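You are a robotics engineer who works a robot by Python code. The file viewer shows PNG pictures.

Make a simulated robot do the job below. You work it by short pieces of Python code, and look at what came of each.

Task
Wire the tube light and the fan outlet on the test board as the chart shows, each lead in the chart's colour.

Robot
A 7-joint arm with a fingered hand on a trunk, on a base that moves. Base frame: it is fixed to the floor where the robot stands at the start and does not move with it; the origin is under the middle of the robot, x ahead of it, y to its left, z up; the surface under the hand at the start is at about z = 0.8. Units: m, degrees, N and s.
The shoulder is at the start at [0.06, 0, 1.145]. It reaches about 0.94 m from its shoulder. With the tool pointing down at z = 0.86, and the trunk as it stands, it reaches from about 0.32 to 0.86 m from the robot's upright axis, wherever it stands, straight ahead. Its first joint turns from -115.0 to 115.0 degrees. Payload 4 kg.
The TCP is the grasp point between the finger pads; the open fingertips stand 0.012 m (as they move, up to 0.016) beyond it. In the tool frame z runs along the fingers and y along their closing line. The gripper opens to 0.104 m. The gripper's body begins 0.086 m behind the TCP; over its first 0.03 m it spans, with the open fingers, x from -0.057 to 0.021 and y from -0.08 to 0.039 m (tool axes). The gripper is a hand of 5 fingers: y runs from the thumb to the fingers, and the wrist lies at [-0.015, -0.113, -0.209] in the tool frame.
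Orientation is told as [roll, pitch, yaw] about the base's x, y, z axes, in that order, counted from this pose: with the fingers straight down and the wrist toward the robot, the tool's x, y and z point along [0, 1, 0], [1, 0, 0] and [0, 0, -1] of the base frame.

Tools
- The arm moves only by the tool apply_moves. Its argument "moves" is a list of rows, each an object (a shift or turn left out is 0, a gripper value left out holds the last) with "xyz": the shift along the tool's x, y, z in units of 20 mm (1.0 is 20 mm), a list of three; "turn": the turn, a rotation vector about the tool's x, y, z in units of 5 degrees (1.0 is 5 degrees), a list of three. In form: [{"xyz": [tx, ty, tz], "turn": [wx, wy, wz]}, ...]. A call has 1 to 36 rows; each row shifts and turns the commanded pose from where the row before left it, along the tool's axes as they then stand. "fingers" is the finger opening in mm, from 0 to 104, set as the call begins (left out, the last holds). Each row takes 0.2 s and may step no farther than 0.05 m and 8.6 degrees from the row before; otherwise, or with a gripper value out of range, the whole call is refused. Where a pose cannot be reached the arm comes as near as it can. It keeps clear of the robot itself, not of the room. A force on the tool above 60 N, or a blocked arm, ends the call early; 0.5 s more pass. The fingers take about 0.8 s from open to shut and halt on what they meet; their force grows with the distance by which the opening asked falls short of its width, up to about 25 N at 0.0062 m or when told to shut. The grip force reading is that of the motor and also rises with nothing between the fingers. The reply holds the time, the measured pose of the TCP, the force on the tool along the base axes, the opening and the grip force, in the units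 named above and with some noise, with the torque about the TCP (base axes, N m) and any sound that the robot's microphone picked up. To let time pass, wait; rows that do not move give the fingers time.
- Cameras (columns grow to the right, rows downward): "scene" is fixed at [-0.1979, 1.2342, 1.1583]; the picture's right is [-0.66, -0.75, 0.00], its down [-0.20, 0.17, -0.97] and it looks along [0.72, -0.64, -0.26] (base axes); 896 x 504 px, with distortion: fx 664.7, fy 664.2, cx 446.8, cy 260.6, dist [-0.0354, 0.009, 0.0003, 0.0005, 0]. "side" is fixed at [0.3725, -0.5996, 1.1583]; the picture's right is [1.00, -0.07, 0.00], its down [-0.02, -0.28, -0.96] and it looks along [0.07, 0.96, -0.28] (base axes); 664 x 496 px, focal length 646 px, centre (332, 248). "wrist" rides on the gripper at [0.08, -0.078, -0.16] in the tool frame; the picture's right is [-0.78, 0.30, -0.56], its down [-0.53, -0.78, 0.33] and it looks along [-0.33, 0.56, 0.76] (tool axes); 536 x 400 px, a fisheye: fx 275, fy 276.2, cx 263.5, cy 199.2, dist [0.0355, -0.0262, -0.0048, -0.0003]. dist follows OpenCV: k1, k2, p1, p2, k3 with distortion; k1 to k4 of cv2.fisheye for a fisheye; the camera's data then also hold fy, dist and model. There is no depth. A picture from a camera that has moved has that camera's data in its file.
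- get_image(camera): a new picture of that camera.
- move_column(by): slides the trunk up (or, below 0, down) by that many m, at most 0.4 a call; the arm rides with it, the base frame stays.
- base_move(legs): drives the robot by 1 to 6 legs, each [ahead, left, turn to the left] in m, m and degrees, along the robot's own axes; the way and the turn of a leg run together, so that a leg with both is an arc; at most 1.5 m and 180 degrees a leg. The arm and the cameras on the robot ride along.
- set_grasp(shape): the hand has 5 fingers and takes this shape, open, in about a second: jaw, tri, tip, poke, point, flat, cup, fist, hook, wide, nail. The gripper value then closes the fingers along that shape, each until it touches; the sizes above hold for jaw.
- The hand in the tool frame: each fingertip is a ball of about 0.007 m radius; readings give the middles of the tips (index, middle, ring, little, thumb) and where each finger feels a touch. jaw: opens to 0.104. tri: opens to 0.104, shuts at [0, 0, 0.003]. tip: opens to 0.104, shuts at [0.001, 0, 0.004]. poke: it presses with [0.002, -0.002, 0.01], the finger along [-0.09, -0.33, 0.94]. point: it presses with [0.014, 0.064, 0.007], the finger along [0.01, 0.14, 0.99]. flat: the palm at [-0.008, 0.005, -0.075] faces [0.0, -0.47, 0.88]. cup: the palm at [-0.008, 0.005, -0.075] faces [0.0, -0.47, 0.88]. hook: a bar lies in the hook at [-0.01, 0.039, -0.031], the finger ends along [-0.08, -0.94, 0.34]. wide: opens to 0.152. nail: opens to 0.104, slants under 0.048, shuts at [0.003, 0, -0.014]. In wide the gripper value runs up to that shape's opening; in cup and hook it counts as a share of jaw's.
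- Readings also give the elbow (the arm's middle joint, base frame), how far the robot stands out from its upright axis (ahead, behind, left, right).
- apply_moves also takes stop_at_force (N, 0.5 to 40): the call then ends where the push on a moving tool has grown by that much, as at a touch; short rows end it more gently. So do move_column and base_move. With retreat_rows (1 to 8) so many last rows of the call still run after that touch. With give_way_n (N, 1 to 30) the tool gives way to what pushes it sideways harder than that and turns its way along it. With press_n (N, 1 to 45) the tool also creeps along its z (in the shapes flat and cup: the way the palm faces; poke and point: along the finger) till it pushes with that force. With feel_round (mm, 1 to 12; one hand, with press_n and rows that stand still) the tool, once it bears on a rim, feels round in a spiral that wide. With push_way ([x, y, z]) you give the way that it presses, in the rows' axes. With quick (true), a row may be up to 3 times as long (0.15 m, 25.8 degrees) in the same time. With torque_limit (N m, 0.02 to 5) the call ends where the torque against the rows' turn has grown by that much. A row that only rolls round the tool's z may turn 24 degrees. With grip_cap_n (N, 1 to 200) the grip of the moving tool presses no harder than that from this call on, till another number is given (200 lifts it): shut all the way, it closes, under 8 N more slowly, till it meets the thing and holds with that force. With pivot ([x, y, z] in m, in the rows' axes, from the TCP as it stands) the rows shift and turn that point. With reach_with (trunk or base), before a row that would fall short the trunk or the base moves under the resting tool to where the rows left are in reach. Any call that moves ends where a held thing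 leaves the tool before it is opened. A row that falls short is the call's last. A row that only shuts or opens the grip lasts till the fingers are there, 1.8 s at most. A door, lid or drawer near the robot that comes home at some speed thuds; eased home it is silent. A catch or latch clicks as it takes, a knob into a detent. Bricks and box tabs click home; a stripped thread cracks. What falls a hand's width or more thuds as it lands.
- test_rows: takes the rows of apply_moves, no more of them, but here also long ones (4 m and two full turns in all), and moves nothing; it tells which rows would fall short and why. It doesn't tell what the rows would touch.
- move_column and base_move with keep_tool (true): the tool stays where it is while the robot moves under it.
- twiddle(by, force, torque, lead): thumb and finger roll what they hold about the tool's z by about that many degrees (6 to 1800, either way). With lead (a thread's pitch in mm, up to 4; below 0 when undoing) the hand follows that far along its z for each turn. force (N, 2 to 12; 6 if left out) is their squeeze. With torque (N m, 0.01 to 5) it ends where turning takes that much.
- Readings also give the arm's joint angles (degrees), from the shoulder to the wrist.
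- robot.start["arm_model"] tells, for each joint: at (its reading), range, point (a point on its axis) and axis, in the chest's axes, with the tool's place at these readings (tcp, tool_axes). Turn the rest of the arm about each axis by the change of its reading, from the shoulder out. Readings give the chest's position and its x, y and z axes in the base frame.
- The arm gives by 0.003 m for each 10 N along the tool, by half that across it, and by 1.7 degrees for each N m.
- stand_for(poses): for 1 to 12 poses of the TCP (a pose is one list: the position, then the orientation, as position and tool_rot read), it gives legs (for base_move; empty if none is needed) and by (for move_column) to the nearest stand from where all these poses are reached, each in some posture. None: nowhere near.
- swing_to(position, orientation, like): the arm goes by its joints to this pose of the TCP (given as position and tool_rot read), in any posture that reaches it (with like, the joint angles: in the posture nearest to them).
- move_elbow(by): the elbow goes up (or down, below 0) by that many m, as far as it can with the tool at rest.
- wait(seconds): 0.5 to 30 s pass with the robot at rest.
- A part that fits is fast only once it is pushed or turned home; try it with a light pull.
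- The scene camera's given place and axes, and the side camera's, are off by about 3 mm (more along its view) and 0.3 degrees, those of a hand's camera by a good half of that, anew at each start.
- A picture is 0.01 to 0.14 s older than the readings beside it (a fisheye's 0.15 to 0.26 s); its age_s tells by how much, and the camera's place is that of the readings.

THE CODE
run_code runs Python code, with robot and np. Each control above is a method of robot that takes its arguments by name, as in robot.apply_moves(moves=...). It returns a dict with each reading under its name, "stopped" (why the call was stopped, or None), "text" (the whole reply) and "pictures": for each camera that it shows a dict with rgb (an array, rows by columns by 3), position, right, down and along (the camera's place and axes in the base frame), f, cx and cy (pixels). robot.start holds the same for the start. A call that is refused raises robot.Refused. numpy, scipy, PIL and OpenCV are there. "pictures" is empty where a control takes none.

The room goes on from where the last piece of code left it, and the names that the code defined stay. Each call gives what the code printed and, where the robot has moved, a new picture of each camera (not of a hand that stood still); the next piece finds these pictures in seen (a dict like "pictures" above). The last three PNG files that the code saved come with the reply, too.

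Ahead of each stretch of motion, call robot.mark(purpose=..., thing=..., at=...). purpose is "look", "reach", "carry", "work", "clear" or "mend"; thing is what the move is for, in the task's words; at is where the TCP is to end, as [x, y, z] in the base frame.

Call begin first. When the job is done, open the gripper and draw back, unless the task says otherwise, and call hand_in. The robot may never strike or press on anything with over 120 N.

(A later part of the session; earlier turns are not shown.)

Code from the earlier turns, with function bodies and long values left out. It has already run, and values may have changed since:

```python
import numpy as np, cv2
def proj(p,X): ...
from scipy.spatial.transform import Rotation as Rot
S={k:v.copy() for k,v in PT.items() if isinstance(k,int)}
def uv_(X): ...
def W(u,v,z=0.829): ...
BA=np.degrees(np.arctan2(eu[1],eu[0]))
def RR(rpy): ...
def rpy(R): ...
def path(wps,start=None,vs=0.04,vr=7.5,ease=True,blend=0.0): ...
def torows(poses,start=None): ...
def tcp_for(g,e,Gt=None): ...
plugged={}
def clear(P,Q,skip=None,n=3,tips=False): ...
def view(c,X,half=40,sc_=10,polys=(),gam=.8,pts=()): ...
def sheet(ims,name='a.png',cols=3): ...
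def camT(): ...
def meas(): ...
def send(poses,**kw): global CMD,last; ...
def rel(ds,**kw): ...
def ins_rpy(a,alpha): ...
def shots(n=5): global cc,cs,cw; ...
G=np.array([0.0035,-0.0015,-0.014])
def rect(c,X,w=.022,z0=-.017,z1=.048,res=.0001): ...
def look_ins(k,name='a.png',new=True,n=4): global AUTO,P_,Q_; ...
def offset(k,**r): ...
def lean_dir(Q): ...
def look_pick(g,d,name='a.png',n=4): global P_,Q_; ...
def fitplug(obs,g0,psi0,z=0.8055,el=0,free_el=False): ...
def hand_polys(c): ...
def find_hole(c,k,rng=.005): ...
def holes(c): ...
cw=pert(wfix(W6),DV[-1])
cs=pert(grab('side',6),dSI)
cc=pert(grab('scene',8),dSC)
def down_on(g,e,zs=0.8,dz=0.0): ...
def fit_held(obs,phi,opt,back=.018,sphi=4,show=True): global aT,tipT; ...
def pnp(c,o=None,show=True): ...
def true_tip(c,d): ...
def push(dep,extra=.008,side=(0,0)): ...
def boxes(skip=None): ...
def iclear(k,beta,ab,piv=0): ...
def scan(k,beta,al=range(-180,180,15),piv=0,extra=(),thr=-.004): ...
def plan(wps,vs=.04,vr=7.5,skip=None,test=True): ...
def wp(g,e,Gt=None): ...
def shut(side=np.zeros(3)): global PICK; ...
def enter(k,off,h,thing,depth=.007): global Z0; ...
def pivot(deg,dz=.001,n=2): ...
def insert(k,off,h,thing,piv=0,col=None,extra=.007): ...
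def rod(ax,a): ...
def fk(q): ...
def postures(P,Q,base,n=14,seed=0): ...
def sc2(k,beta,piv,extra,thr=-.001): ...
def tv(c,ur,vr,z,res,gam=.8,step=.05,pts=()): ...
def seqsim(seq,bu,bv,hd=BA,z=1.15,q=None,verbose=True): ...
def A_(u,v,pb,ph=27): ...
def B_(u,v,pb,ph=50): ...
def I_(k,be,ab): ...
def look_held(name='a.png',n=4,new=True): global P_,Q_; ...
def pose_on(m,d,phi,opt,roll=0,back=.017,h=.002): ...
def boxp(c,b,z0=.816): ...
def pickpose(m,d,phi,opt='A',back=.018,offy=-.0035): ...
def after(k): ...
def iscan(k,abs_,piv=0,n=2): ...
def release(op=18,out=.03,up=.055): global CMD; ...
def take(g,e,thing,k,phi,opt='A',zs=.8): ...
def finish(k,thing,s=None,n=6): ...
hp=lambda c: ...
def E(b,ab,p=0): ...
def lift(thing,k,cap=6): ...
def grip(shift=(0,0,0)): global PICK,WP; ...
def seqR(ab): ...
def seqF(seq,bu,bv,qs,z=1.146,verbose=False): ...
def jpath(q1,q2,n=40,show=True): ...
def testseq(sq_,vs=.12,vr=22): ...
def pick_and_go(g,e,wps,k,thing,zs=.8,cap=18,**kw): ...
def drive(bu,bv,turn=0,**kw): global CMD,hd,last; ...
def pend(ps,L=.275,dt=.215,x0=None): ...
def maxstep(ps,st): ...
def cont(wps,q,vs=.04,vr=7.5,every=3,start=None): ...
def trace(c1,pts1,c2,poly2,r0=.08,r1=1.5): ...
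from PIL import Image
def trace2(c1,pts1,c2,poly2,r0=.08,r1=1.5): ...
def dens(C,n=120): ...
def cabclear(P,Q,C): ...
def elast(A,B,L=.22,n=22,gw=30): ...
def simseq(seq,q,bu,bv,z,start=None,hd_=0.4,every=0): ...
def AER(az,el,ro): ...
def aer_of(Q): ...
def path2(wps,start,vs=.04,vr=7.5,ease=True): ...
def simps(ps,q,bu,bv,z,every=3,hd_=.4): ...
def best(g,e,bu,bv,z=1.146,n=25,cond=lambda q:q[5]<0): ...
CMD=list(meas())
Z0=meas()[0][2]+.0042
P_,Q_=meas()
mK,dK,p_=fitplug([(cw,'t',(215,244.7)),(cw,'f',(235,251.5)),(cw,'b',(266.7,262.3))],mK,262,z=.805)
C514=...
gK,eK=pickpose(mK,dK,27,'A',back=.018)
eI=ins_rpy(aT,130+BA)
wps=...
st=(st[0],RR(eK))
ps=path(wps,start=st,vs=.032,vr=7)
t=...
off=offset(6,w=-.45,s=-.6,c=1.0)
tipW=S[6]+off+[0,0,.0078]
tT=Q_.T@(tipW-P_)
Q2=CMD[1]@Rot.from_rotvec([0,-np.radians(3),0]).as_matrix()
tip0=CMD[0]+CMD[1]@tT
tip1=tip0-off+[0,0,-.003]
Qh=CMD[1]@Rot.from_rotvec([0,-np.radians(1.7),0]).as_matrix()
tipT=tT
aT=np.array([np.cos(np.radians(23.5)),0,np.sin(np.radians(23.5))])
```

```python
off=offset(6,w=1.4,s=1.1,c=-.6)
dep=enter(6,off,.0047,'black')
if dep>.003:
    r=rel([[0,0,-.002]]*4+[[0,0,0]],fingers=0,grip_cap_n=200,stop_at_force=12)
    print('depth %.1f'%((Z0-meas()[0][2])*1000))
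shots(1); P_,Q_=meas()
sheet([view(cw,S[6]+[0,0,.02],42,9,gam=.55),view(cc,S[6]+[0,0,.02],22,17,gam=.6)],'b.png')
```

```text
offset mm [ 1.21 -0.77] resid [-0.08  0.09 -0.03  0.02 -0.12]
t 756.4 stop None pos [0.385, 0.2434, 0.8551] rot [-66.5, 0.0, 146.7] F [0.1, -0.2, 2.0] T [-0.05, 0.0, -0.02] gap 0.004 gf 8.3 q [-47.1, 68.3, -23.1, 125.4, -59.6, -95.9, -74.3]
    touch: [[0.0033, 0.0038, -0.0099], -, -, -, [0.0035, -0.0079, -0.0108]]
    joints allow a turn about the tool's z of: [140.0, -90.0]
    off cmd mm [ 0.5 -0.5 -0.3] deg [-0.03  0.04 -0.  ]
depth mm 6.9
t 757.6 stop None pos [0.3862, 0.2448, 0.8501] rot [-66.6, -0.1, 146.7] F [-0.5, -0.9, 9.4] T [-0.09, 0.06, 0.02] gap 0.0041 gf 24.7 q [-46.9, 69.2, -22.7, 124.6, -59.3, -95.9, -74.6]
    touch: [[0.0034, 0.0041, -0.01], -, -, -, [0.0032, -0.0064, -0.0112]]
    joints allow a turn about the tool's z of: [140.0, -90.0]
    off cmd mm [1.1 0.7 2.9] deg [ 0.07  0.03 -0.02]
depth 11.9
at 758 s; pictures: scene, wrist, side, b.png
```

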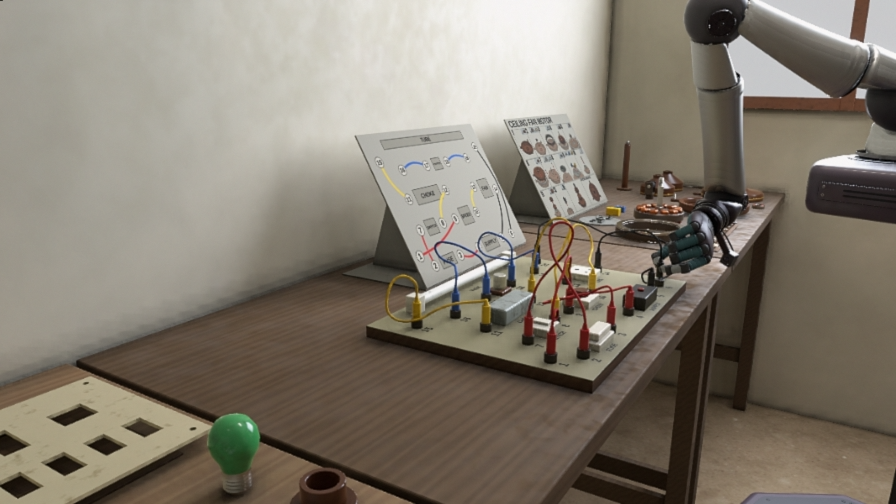

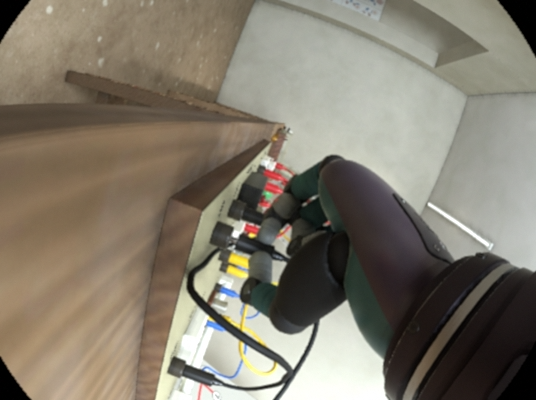

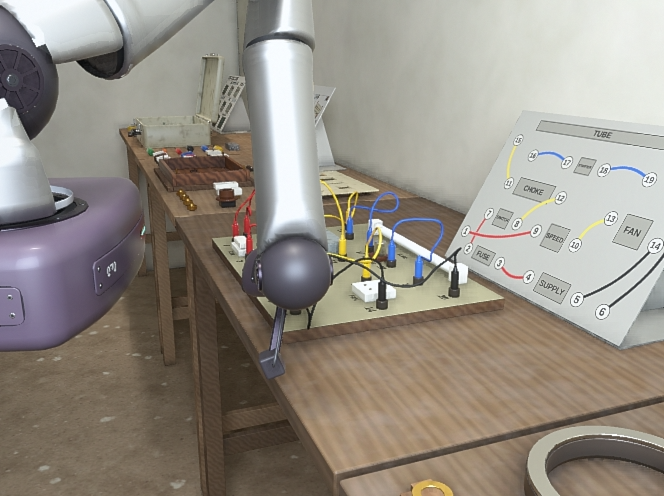

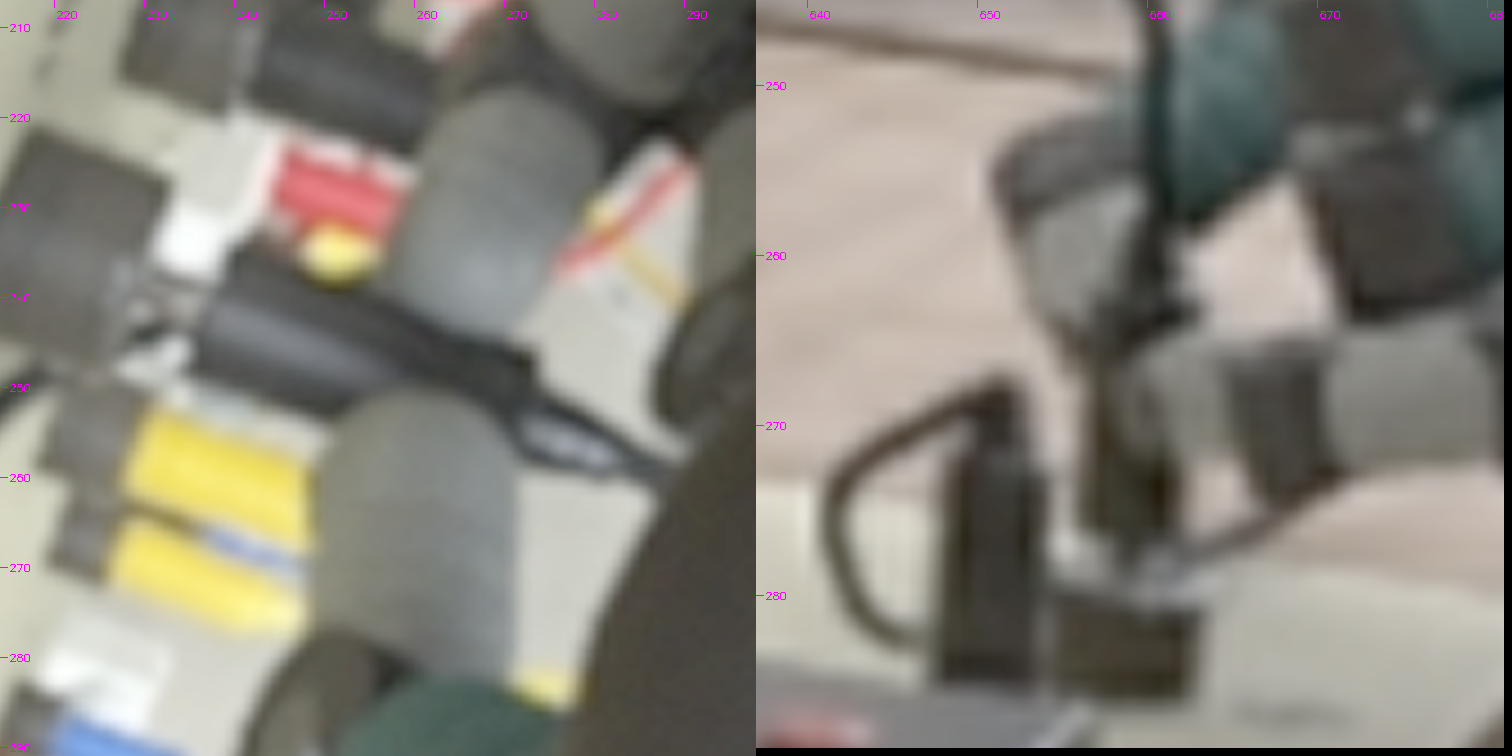

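```python
r=rel([[-.0003,-.0004,-.002]]+[[0,0,-.002]]*5+[[0,0,0]],fingers=0,grip_cap_n=200,stop_at_force=9)
print('depth %.1f'%((Z0-meas()[0][2])*1000))
if 'snap' in r['text']: plugged[6]='black'; print('SNAP')
after(6)
```

```text
t 759.4 stop stopped in row 6: the force on the tool changed by as much as was asked; the commanded pose now lies on the row's line, as far along as the tool got pos [0.3853, 0.2445, 0.8439] rot [-66.4, -0.1, 146.7] F [0.3, -0.1, 1.7] T [0.04, 0.05, 0.04] gap 0.0039 gf 25.6 q [-46.6, 70.2, -22.3, 124.1, -59.1, -95.8, -75.0]
    touch: [[0.003, 0.0023, -0.0088], -, -, -, [0.0021, -0.0071, -0.0106]]
    joints allow a turn about the tool's z of: [140.0, -100.0]
    heard: snap
    stopped in row 6: the force on the tool changed by as much as was asked; the commanded pose now lies on the row's line, as far along as the tool got
depth 18.2
SNAP
: 0.0039
grasp_force: 25.6
shape: nail
fingertips: [[0.0043, 0.008, -0.0132], [-0.0078, -0.0013, -0.0593], [-0.0257, -0.0035, -0.0656], [-0.0372, -0.004, -0.0695], [0.0016, -0.013, -0.0159]]
touch: [[0.003, 0.0023, -0.0088], -, -, -, [0.0021, -0.0071, -0.0106]]
at 759 s; pictures: scene, wrist, side, a.png
```

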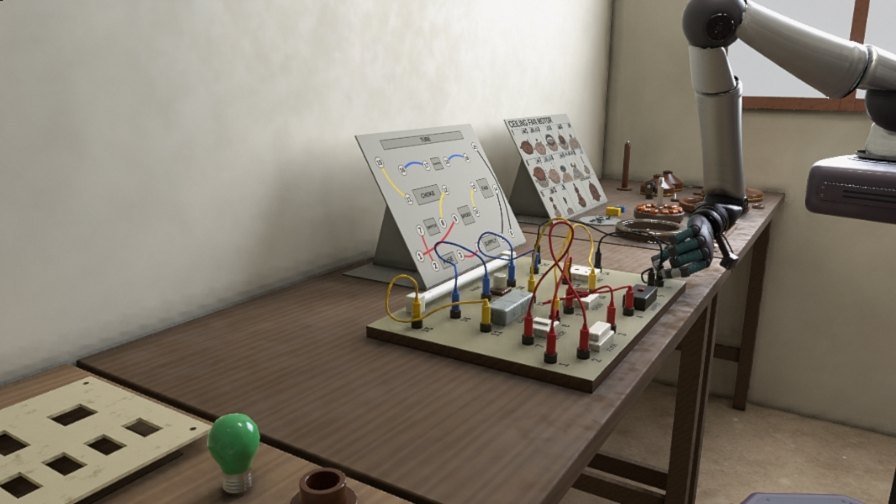

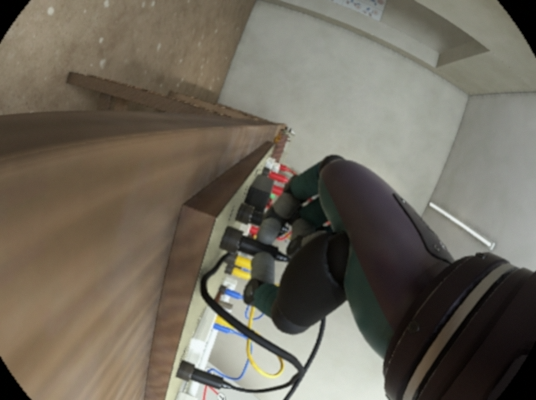

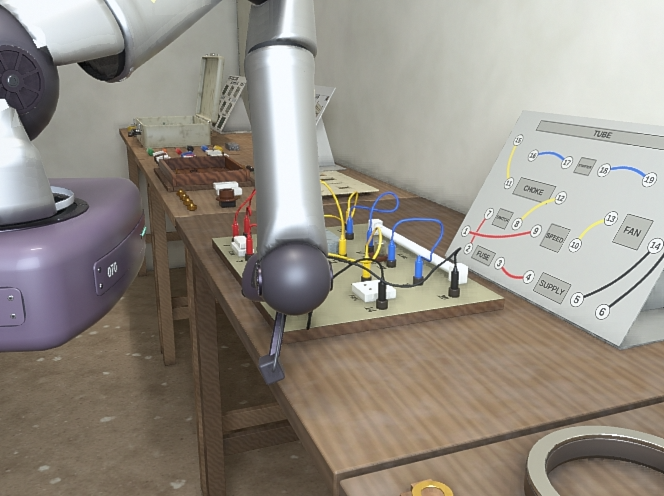

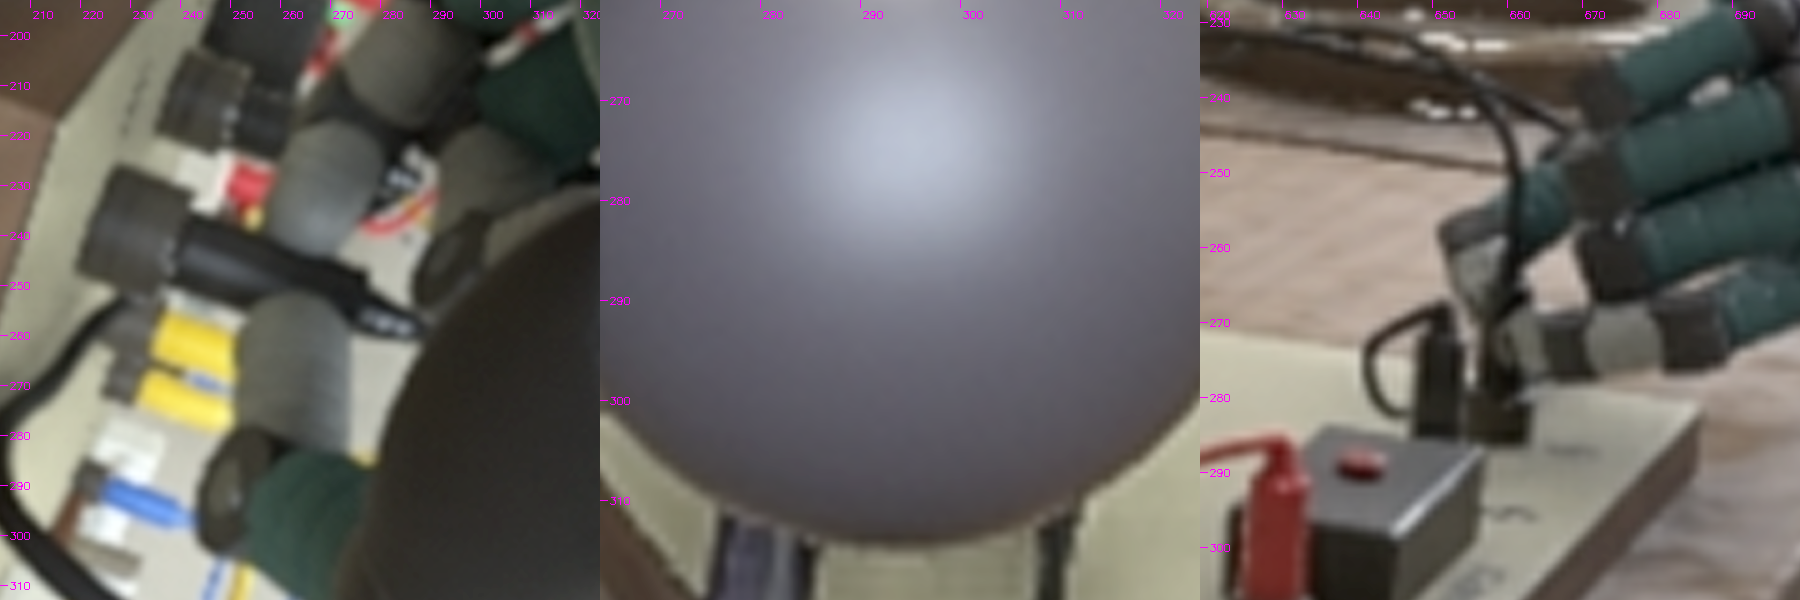

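```python
P,Q=CMD; g=P+Q@G; L=lean_dir(Q); e0=list(rpy(Q))
wps=[wp(g+L*.004+[0,0,.005],e0),wp(g+L*.022+[0,0,.035],e0),wp(g+L*.035+[0,0,.09],[-63,0,e0[2]]),wp(W(-.10,-.29,1.04),E(-54,138)),wp(W(-.05,-.34,1.11),E(-45,142))]
ps=path(wps,start=tuple(CMD),vs=.03,vr=6)
print(len(ps),min(clear(*p_,skip=6,n=1)[0] for p_ in ps),min(cabclear(*p_,C514) for p_ in ps))
t=robot.test_rows(moves=torows(ps,start=tuple(CMD))[:36])['text'].split('\nfingertips')[0]; print(t)
if t.startswith('every row'):
    robot.mark(purpose='clear',thing='wired test board',at=list(ps[-1][0]))
    first=[(CMD[0]+[0,0,.001],CMD[1]),(CMD[0]+[0,0,.002],CMD[1])]
    send(first+ps,fingers=26)
shots(1); shots(5)
Image.fromarray(cv2.resize(cs['rgb'][130:370,190:530],None,fx=5,fy=5,interpolation=cv2.INTER_CUBIC)).save('a.png')
Image.fromarray(cv2.resize((255*(cc['rgb'][190:400,350:700]/255.)**.8).astype(np.uint8),None,fx=5,fy=5,interpolation=cv2.INTER_CUBIC)).save('b.png')
```

```text
14 (0.0329, 'ttip', 'board') (np.float64(0.0257), 'thMCP')
every row is in reach
t 763.9 stop None pos [0.5117, 0.1214, 1.1032] rot [-45.0, 0.1, 158.7] F [-0.6, 0.8, -0.7] T [0.05, -0.01, 0.01] gap 0.0272 gf 0.0 q [-41.7, 33.5, -52.1, 100.9, -113.8, -103.7, -20.6]
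    joints allow a turn about the tool's z of: [170.0, -120.0]
    off cmd mm [ 0.1 -0.1 -0.7] deg [-0.09 -0.13 -0.07]
at 764 s; pictures: scene, wrist, side, a.png, b.png
```

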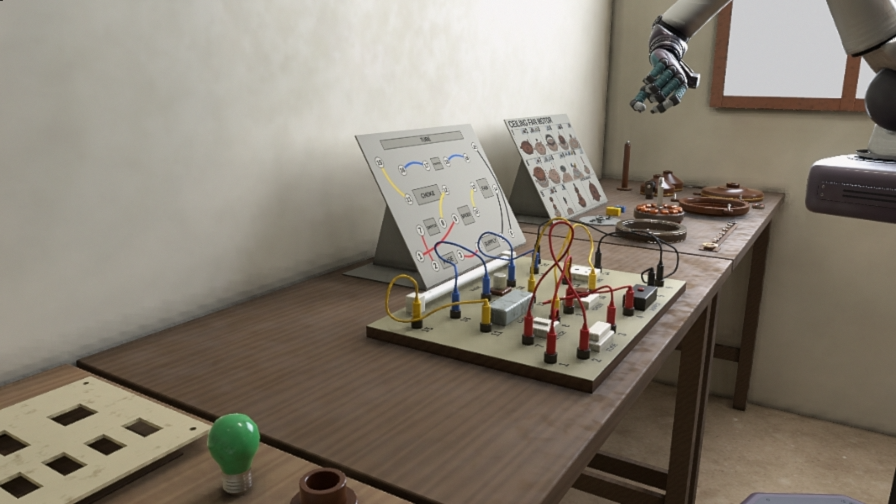

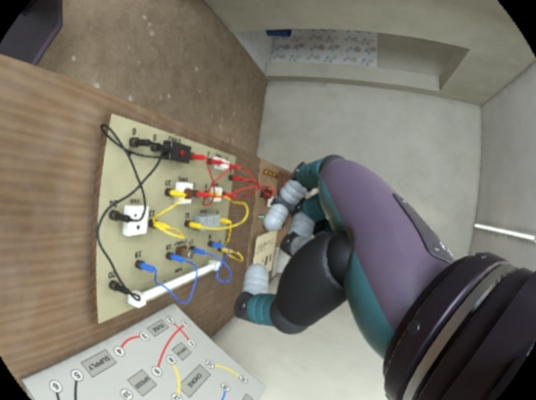

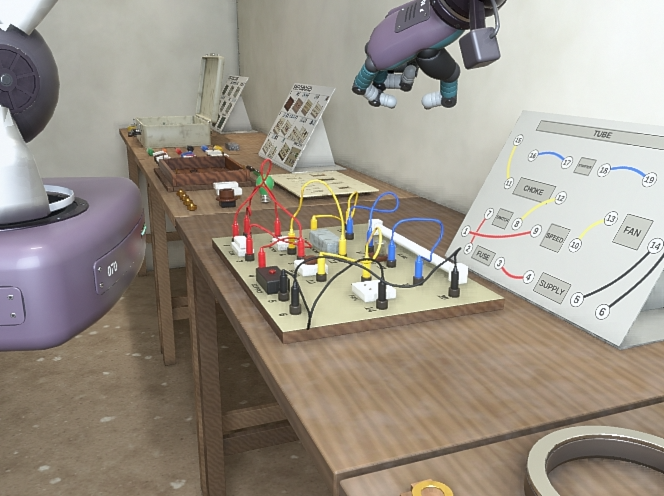

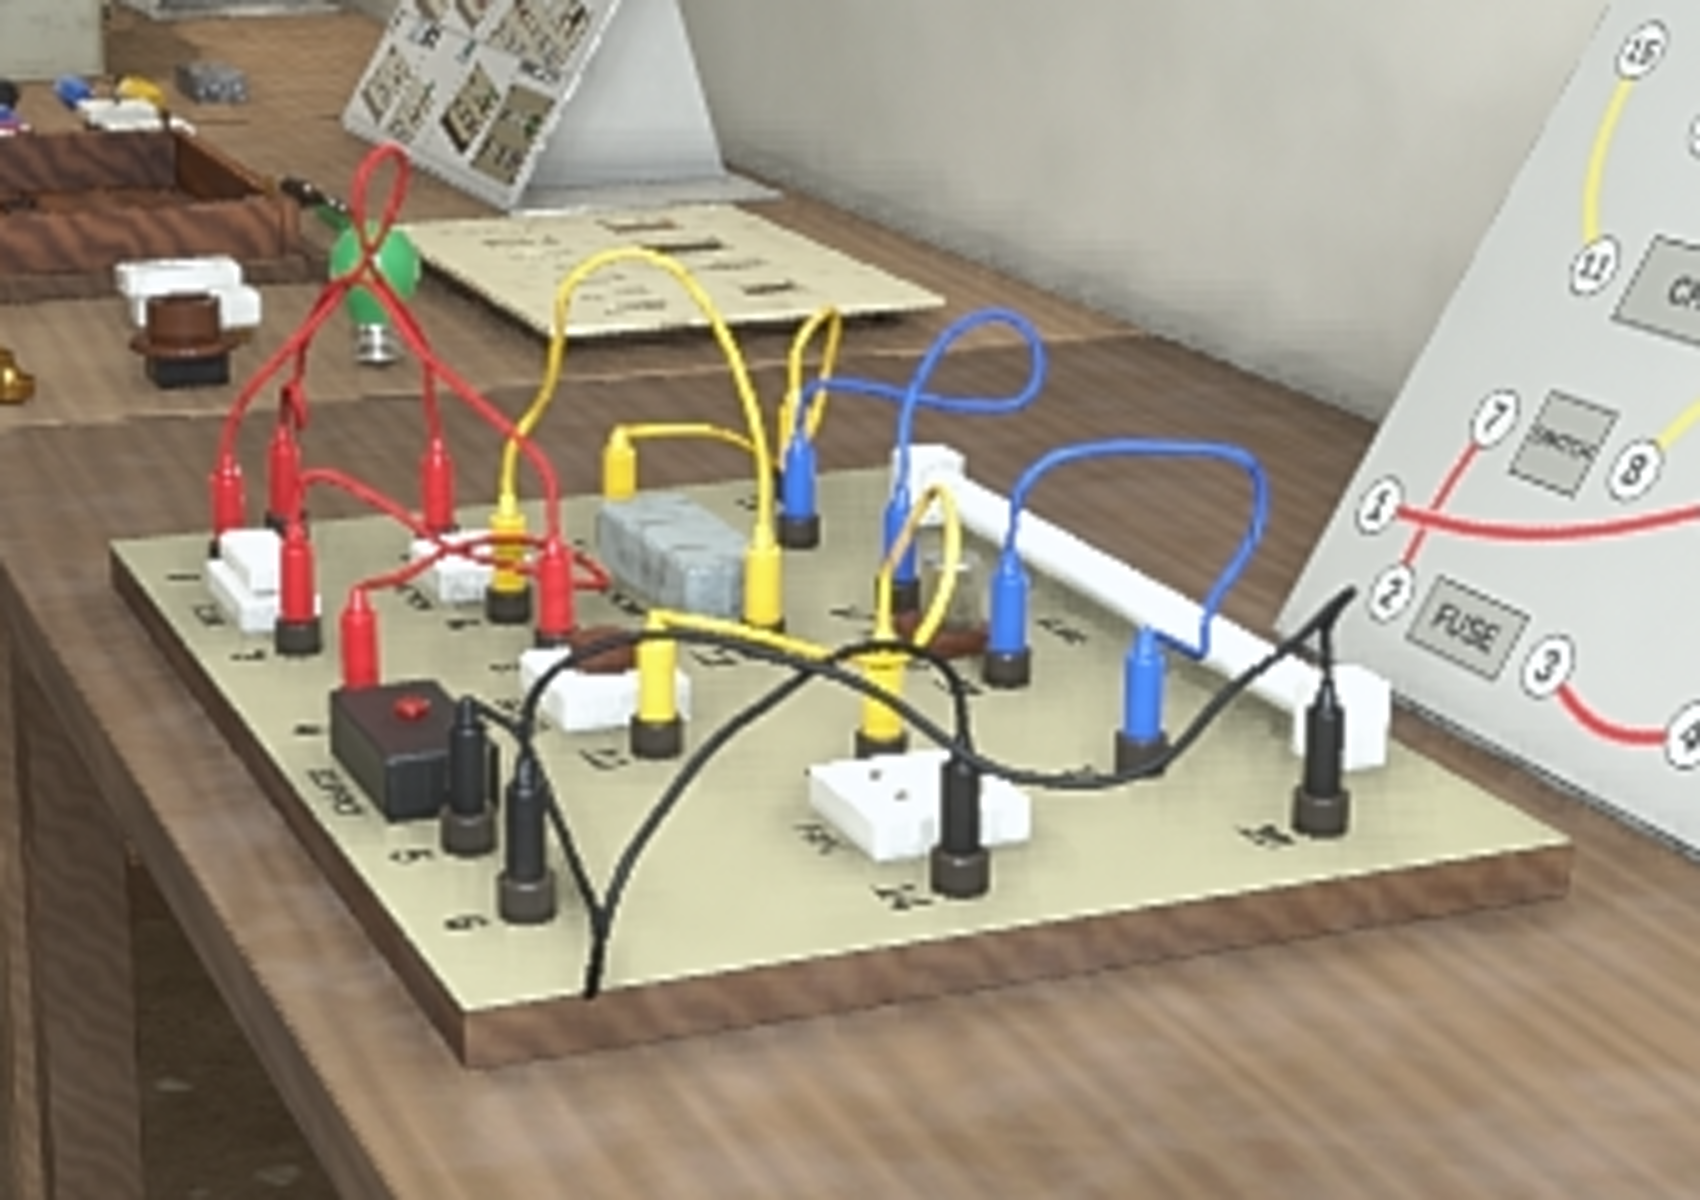

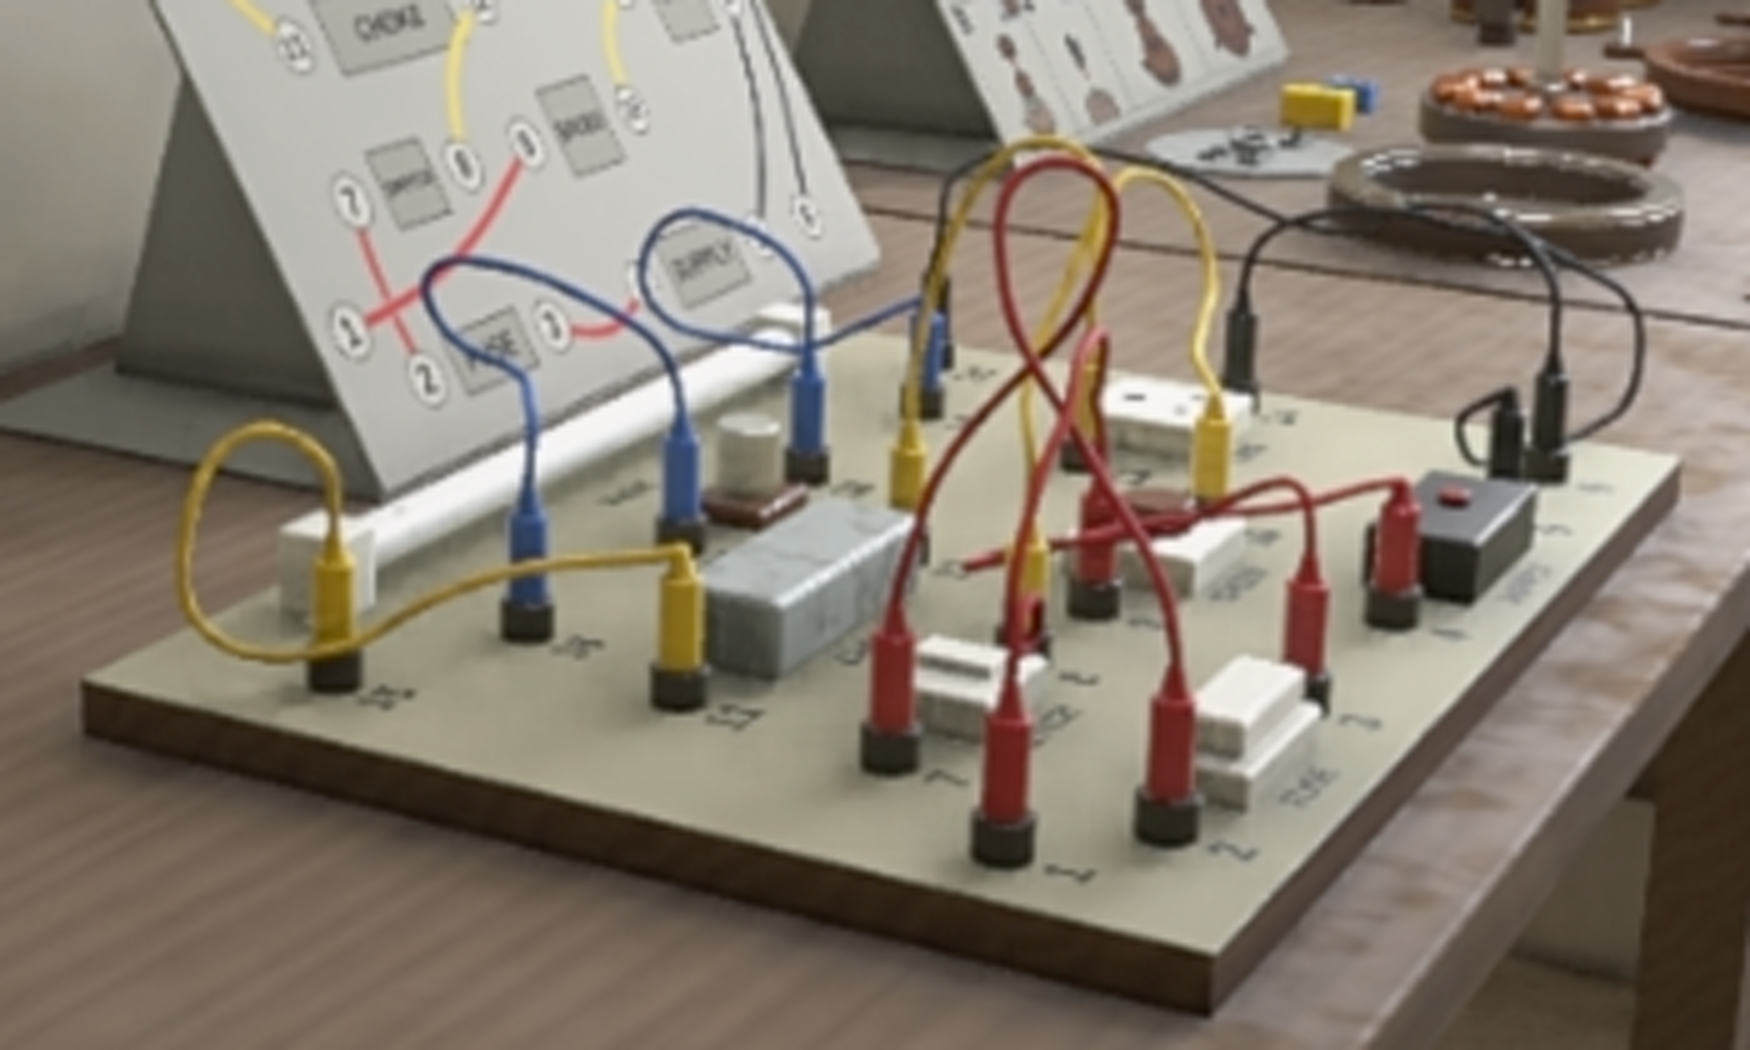

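```python
print(len(plugged),sorted(plugged))
for c,nm in ((cs,'a.png'),(cc,'b.png')):
    ims=[]
    for k_ in range(1,21):
        a,xs,zs=rect(c,S[k_],w=.015,z0=-.016,z1=.042,res=.00016); a=np.ascontiguousarray((255*(a/255.)**.7).astype(np.uint8))
        for z in (0,.026): y=int((zs[0]-z)/.00016); cv2.line(a,(0,y),(25,y),(255,0,255)); cv2.line(a,(a.shape[1]-25,y),(a.shape[1],y),(255,0,255))
        cv2.putText(a,str(k_),(3,22),0,.8,(0,255,0),2); ims.append(a)
    sheet(ims,nm,cols=10)
s0=robot.start['pictures']
o=np.vstack([np.hstack([s0['scene']['rgb'],cc['rgb']]),np.hstack([cv2.resize(s0['side']['rgb'],(896,669)),cv2.resize(cs['rgb'],(896,669))])])
Image.fromarray(o).save('c.png')
```

```text
20 [1, 2, 3, 4, 5, 6, 7, 8, 9, 10, 11, 12, 13, 14, 15, 16, 17, 18, 19, 20]
at 764 s; pictures: a.png, b.png, c.png
```

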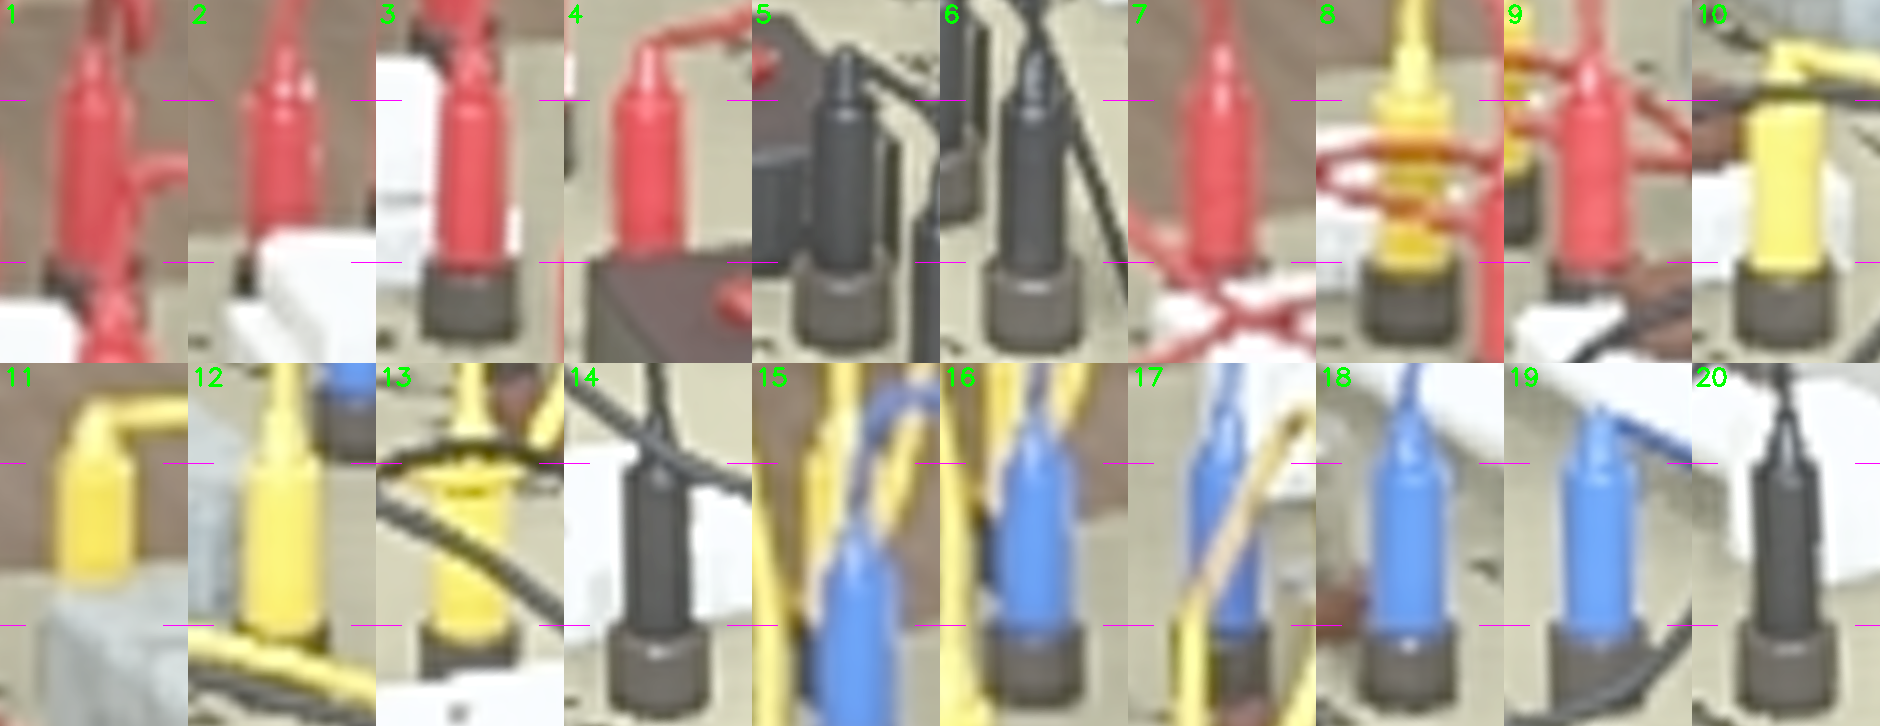

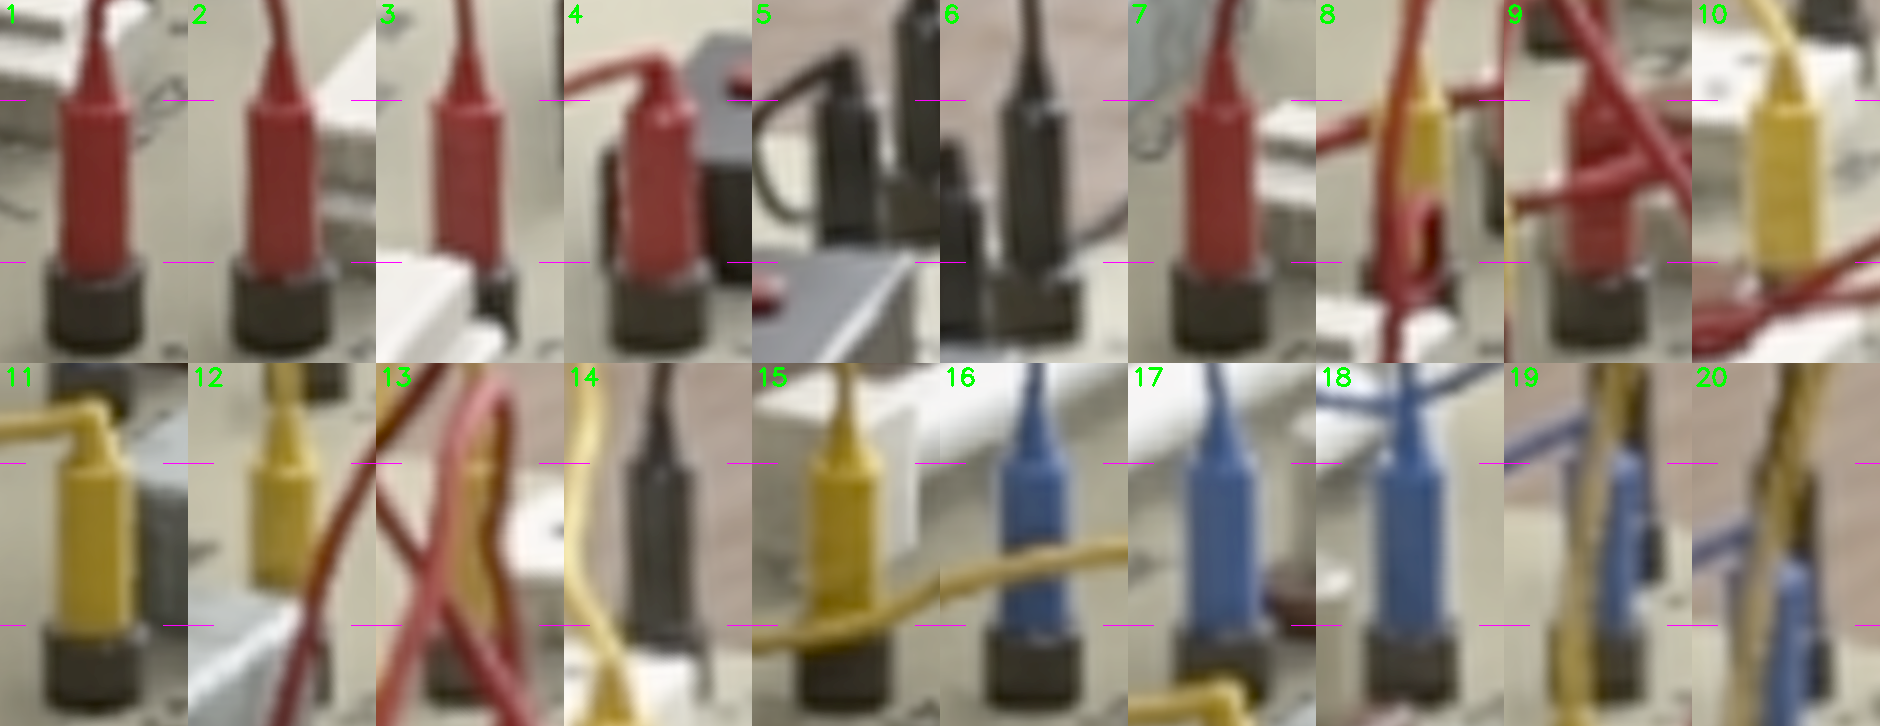

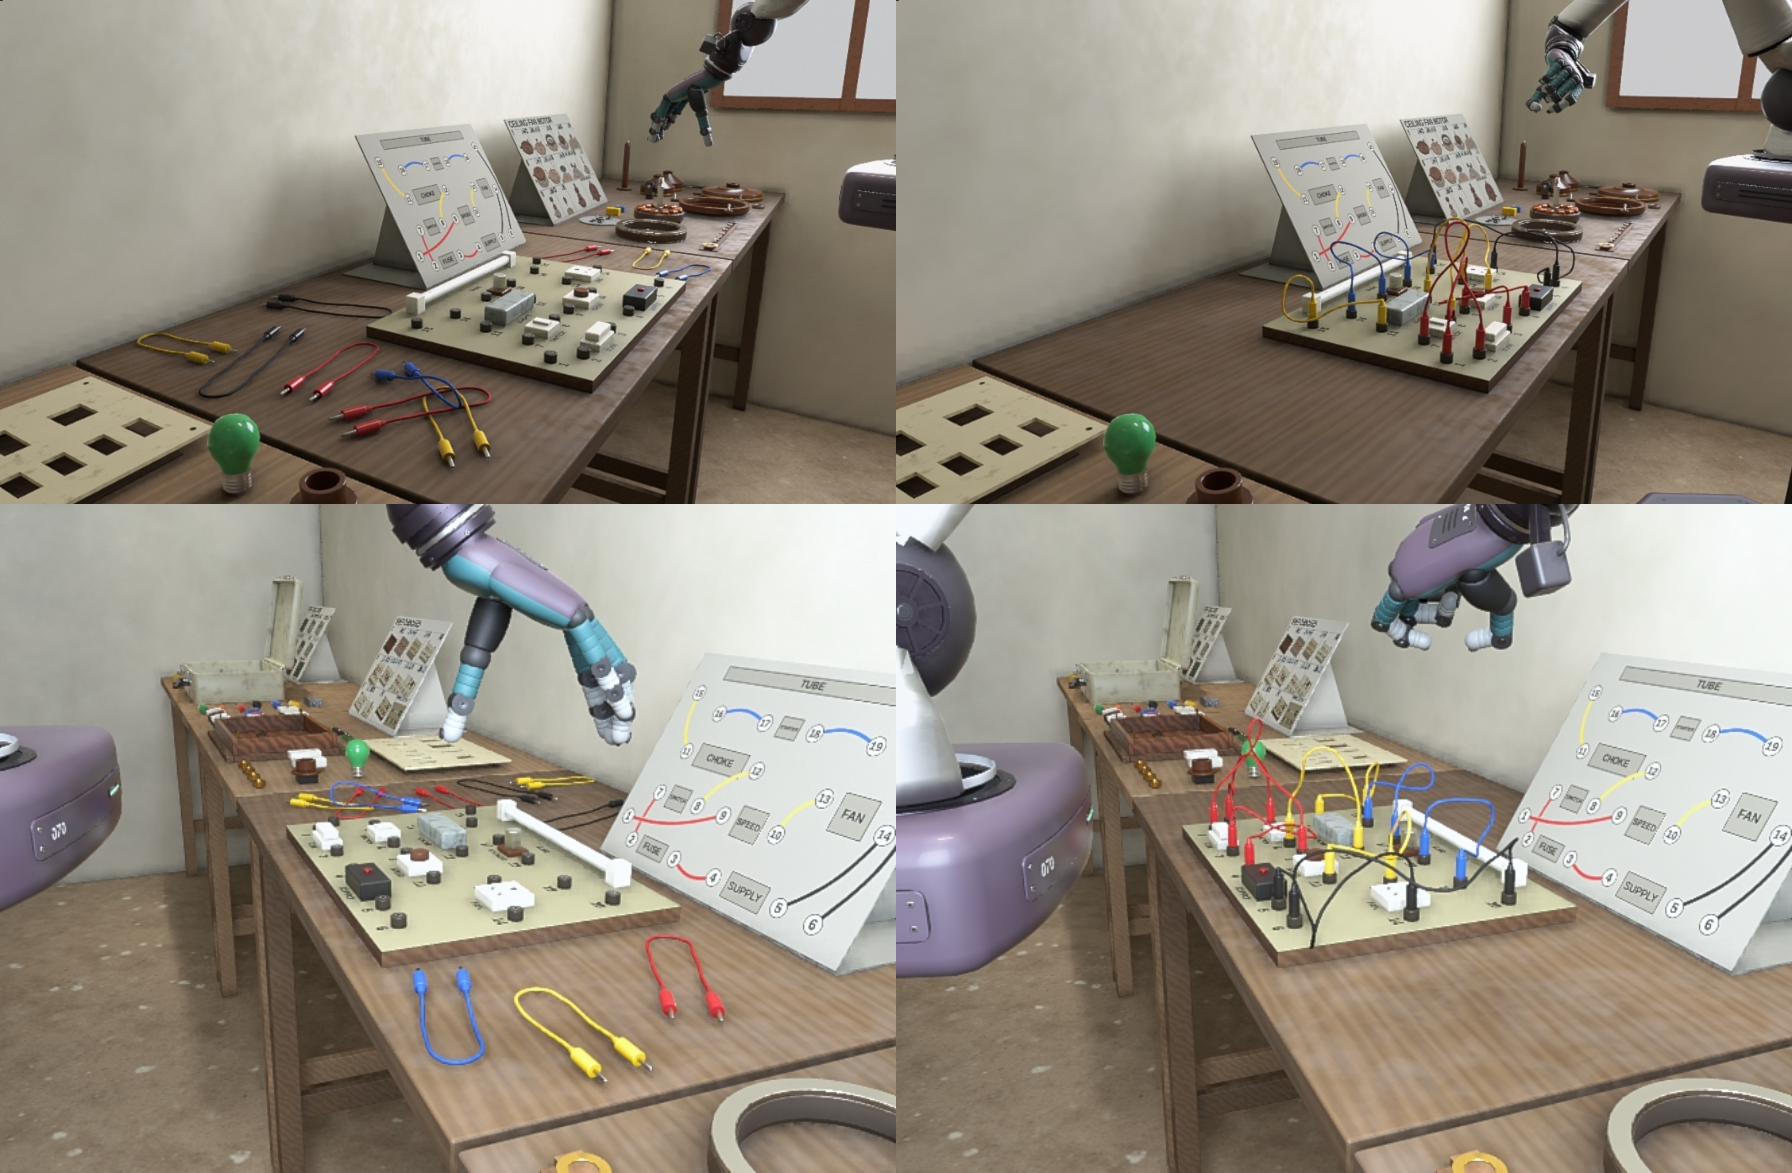

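Request:
hand_in()

```text
Handed in.
```

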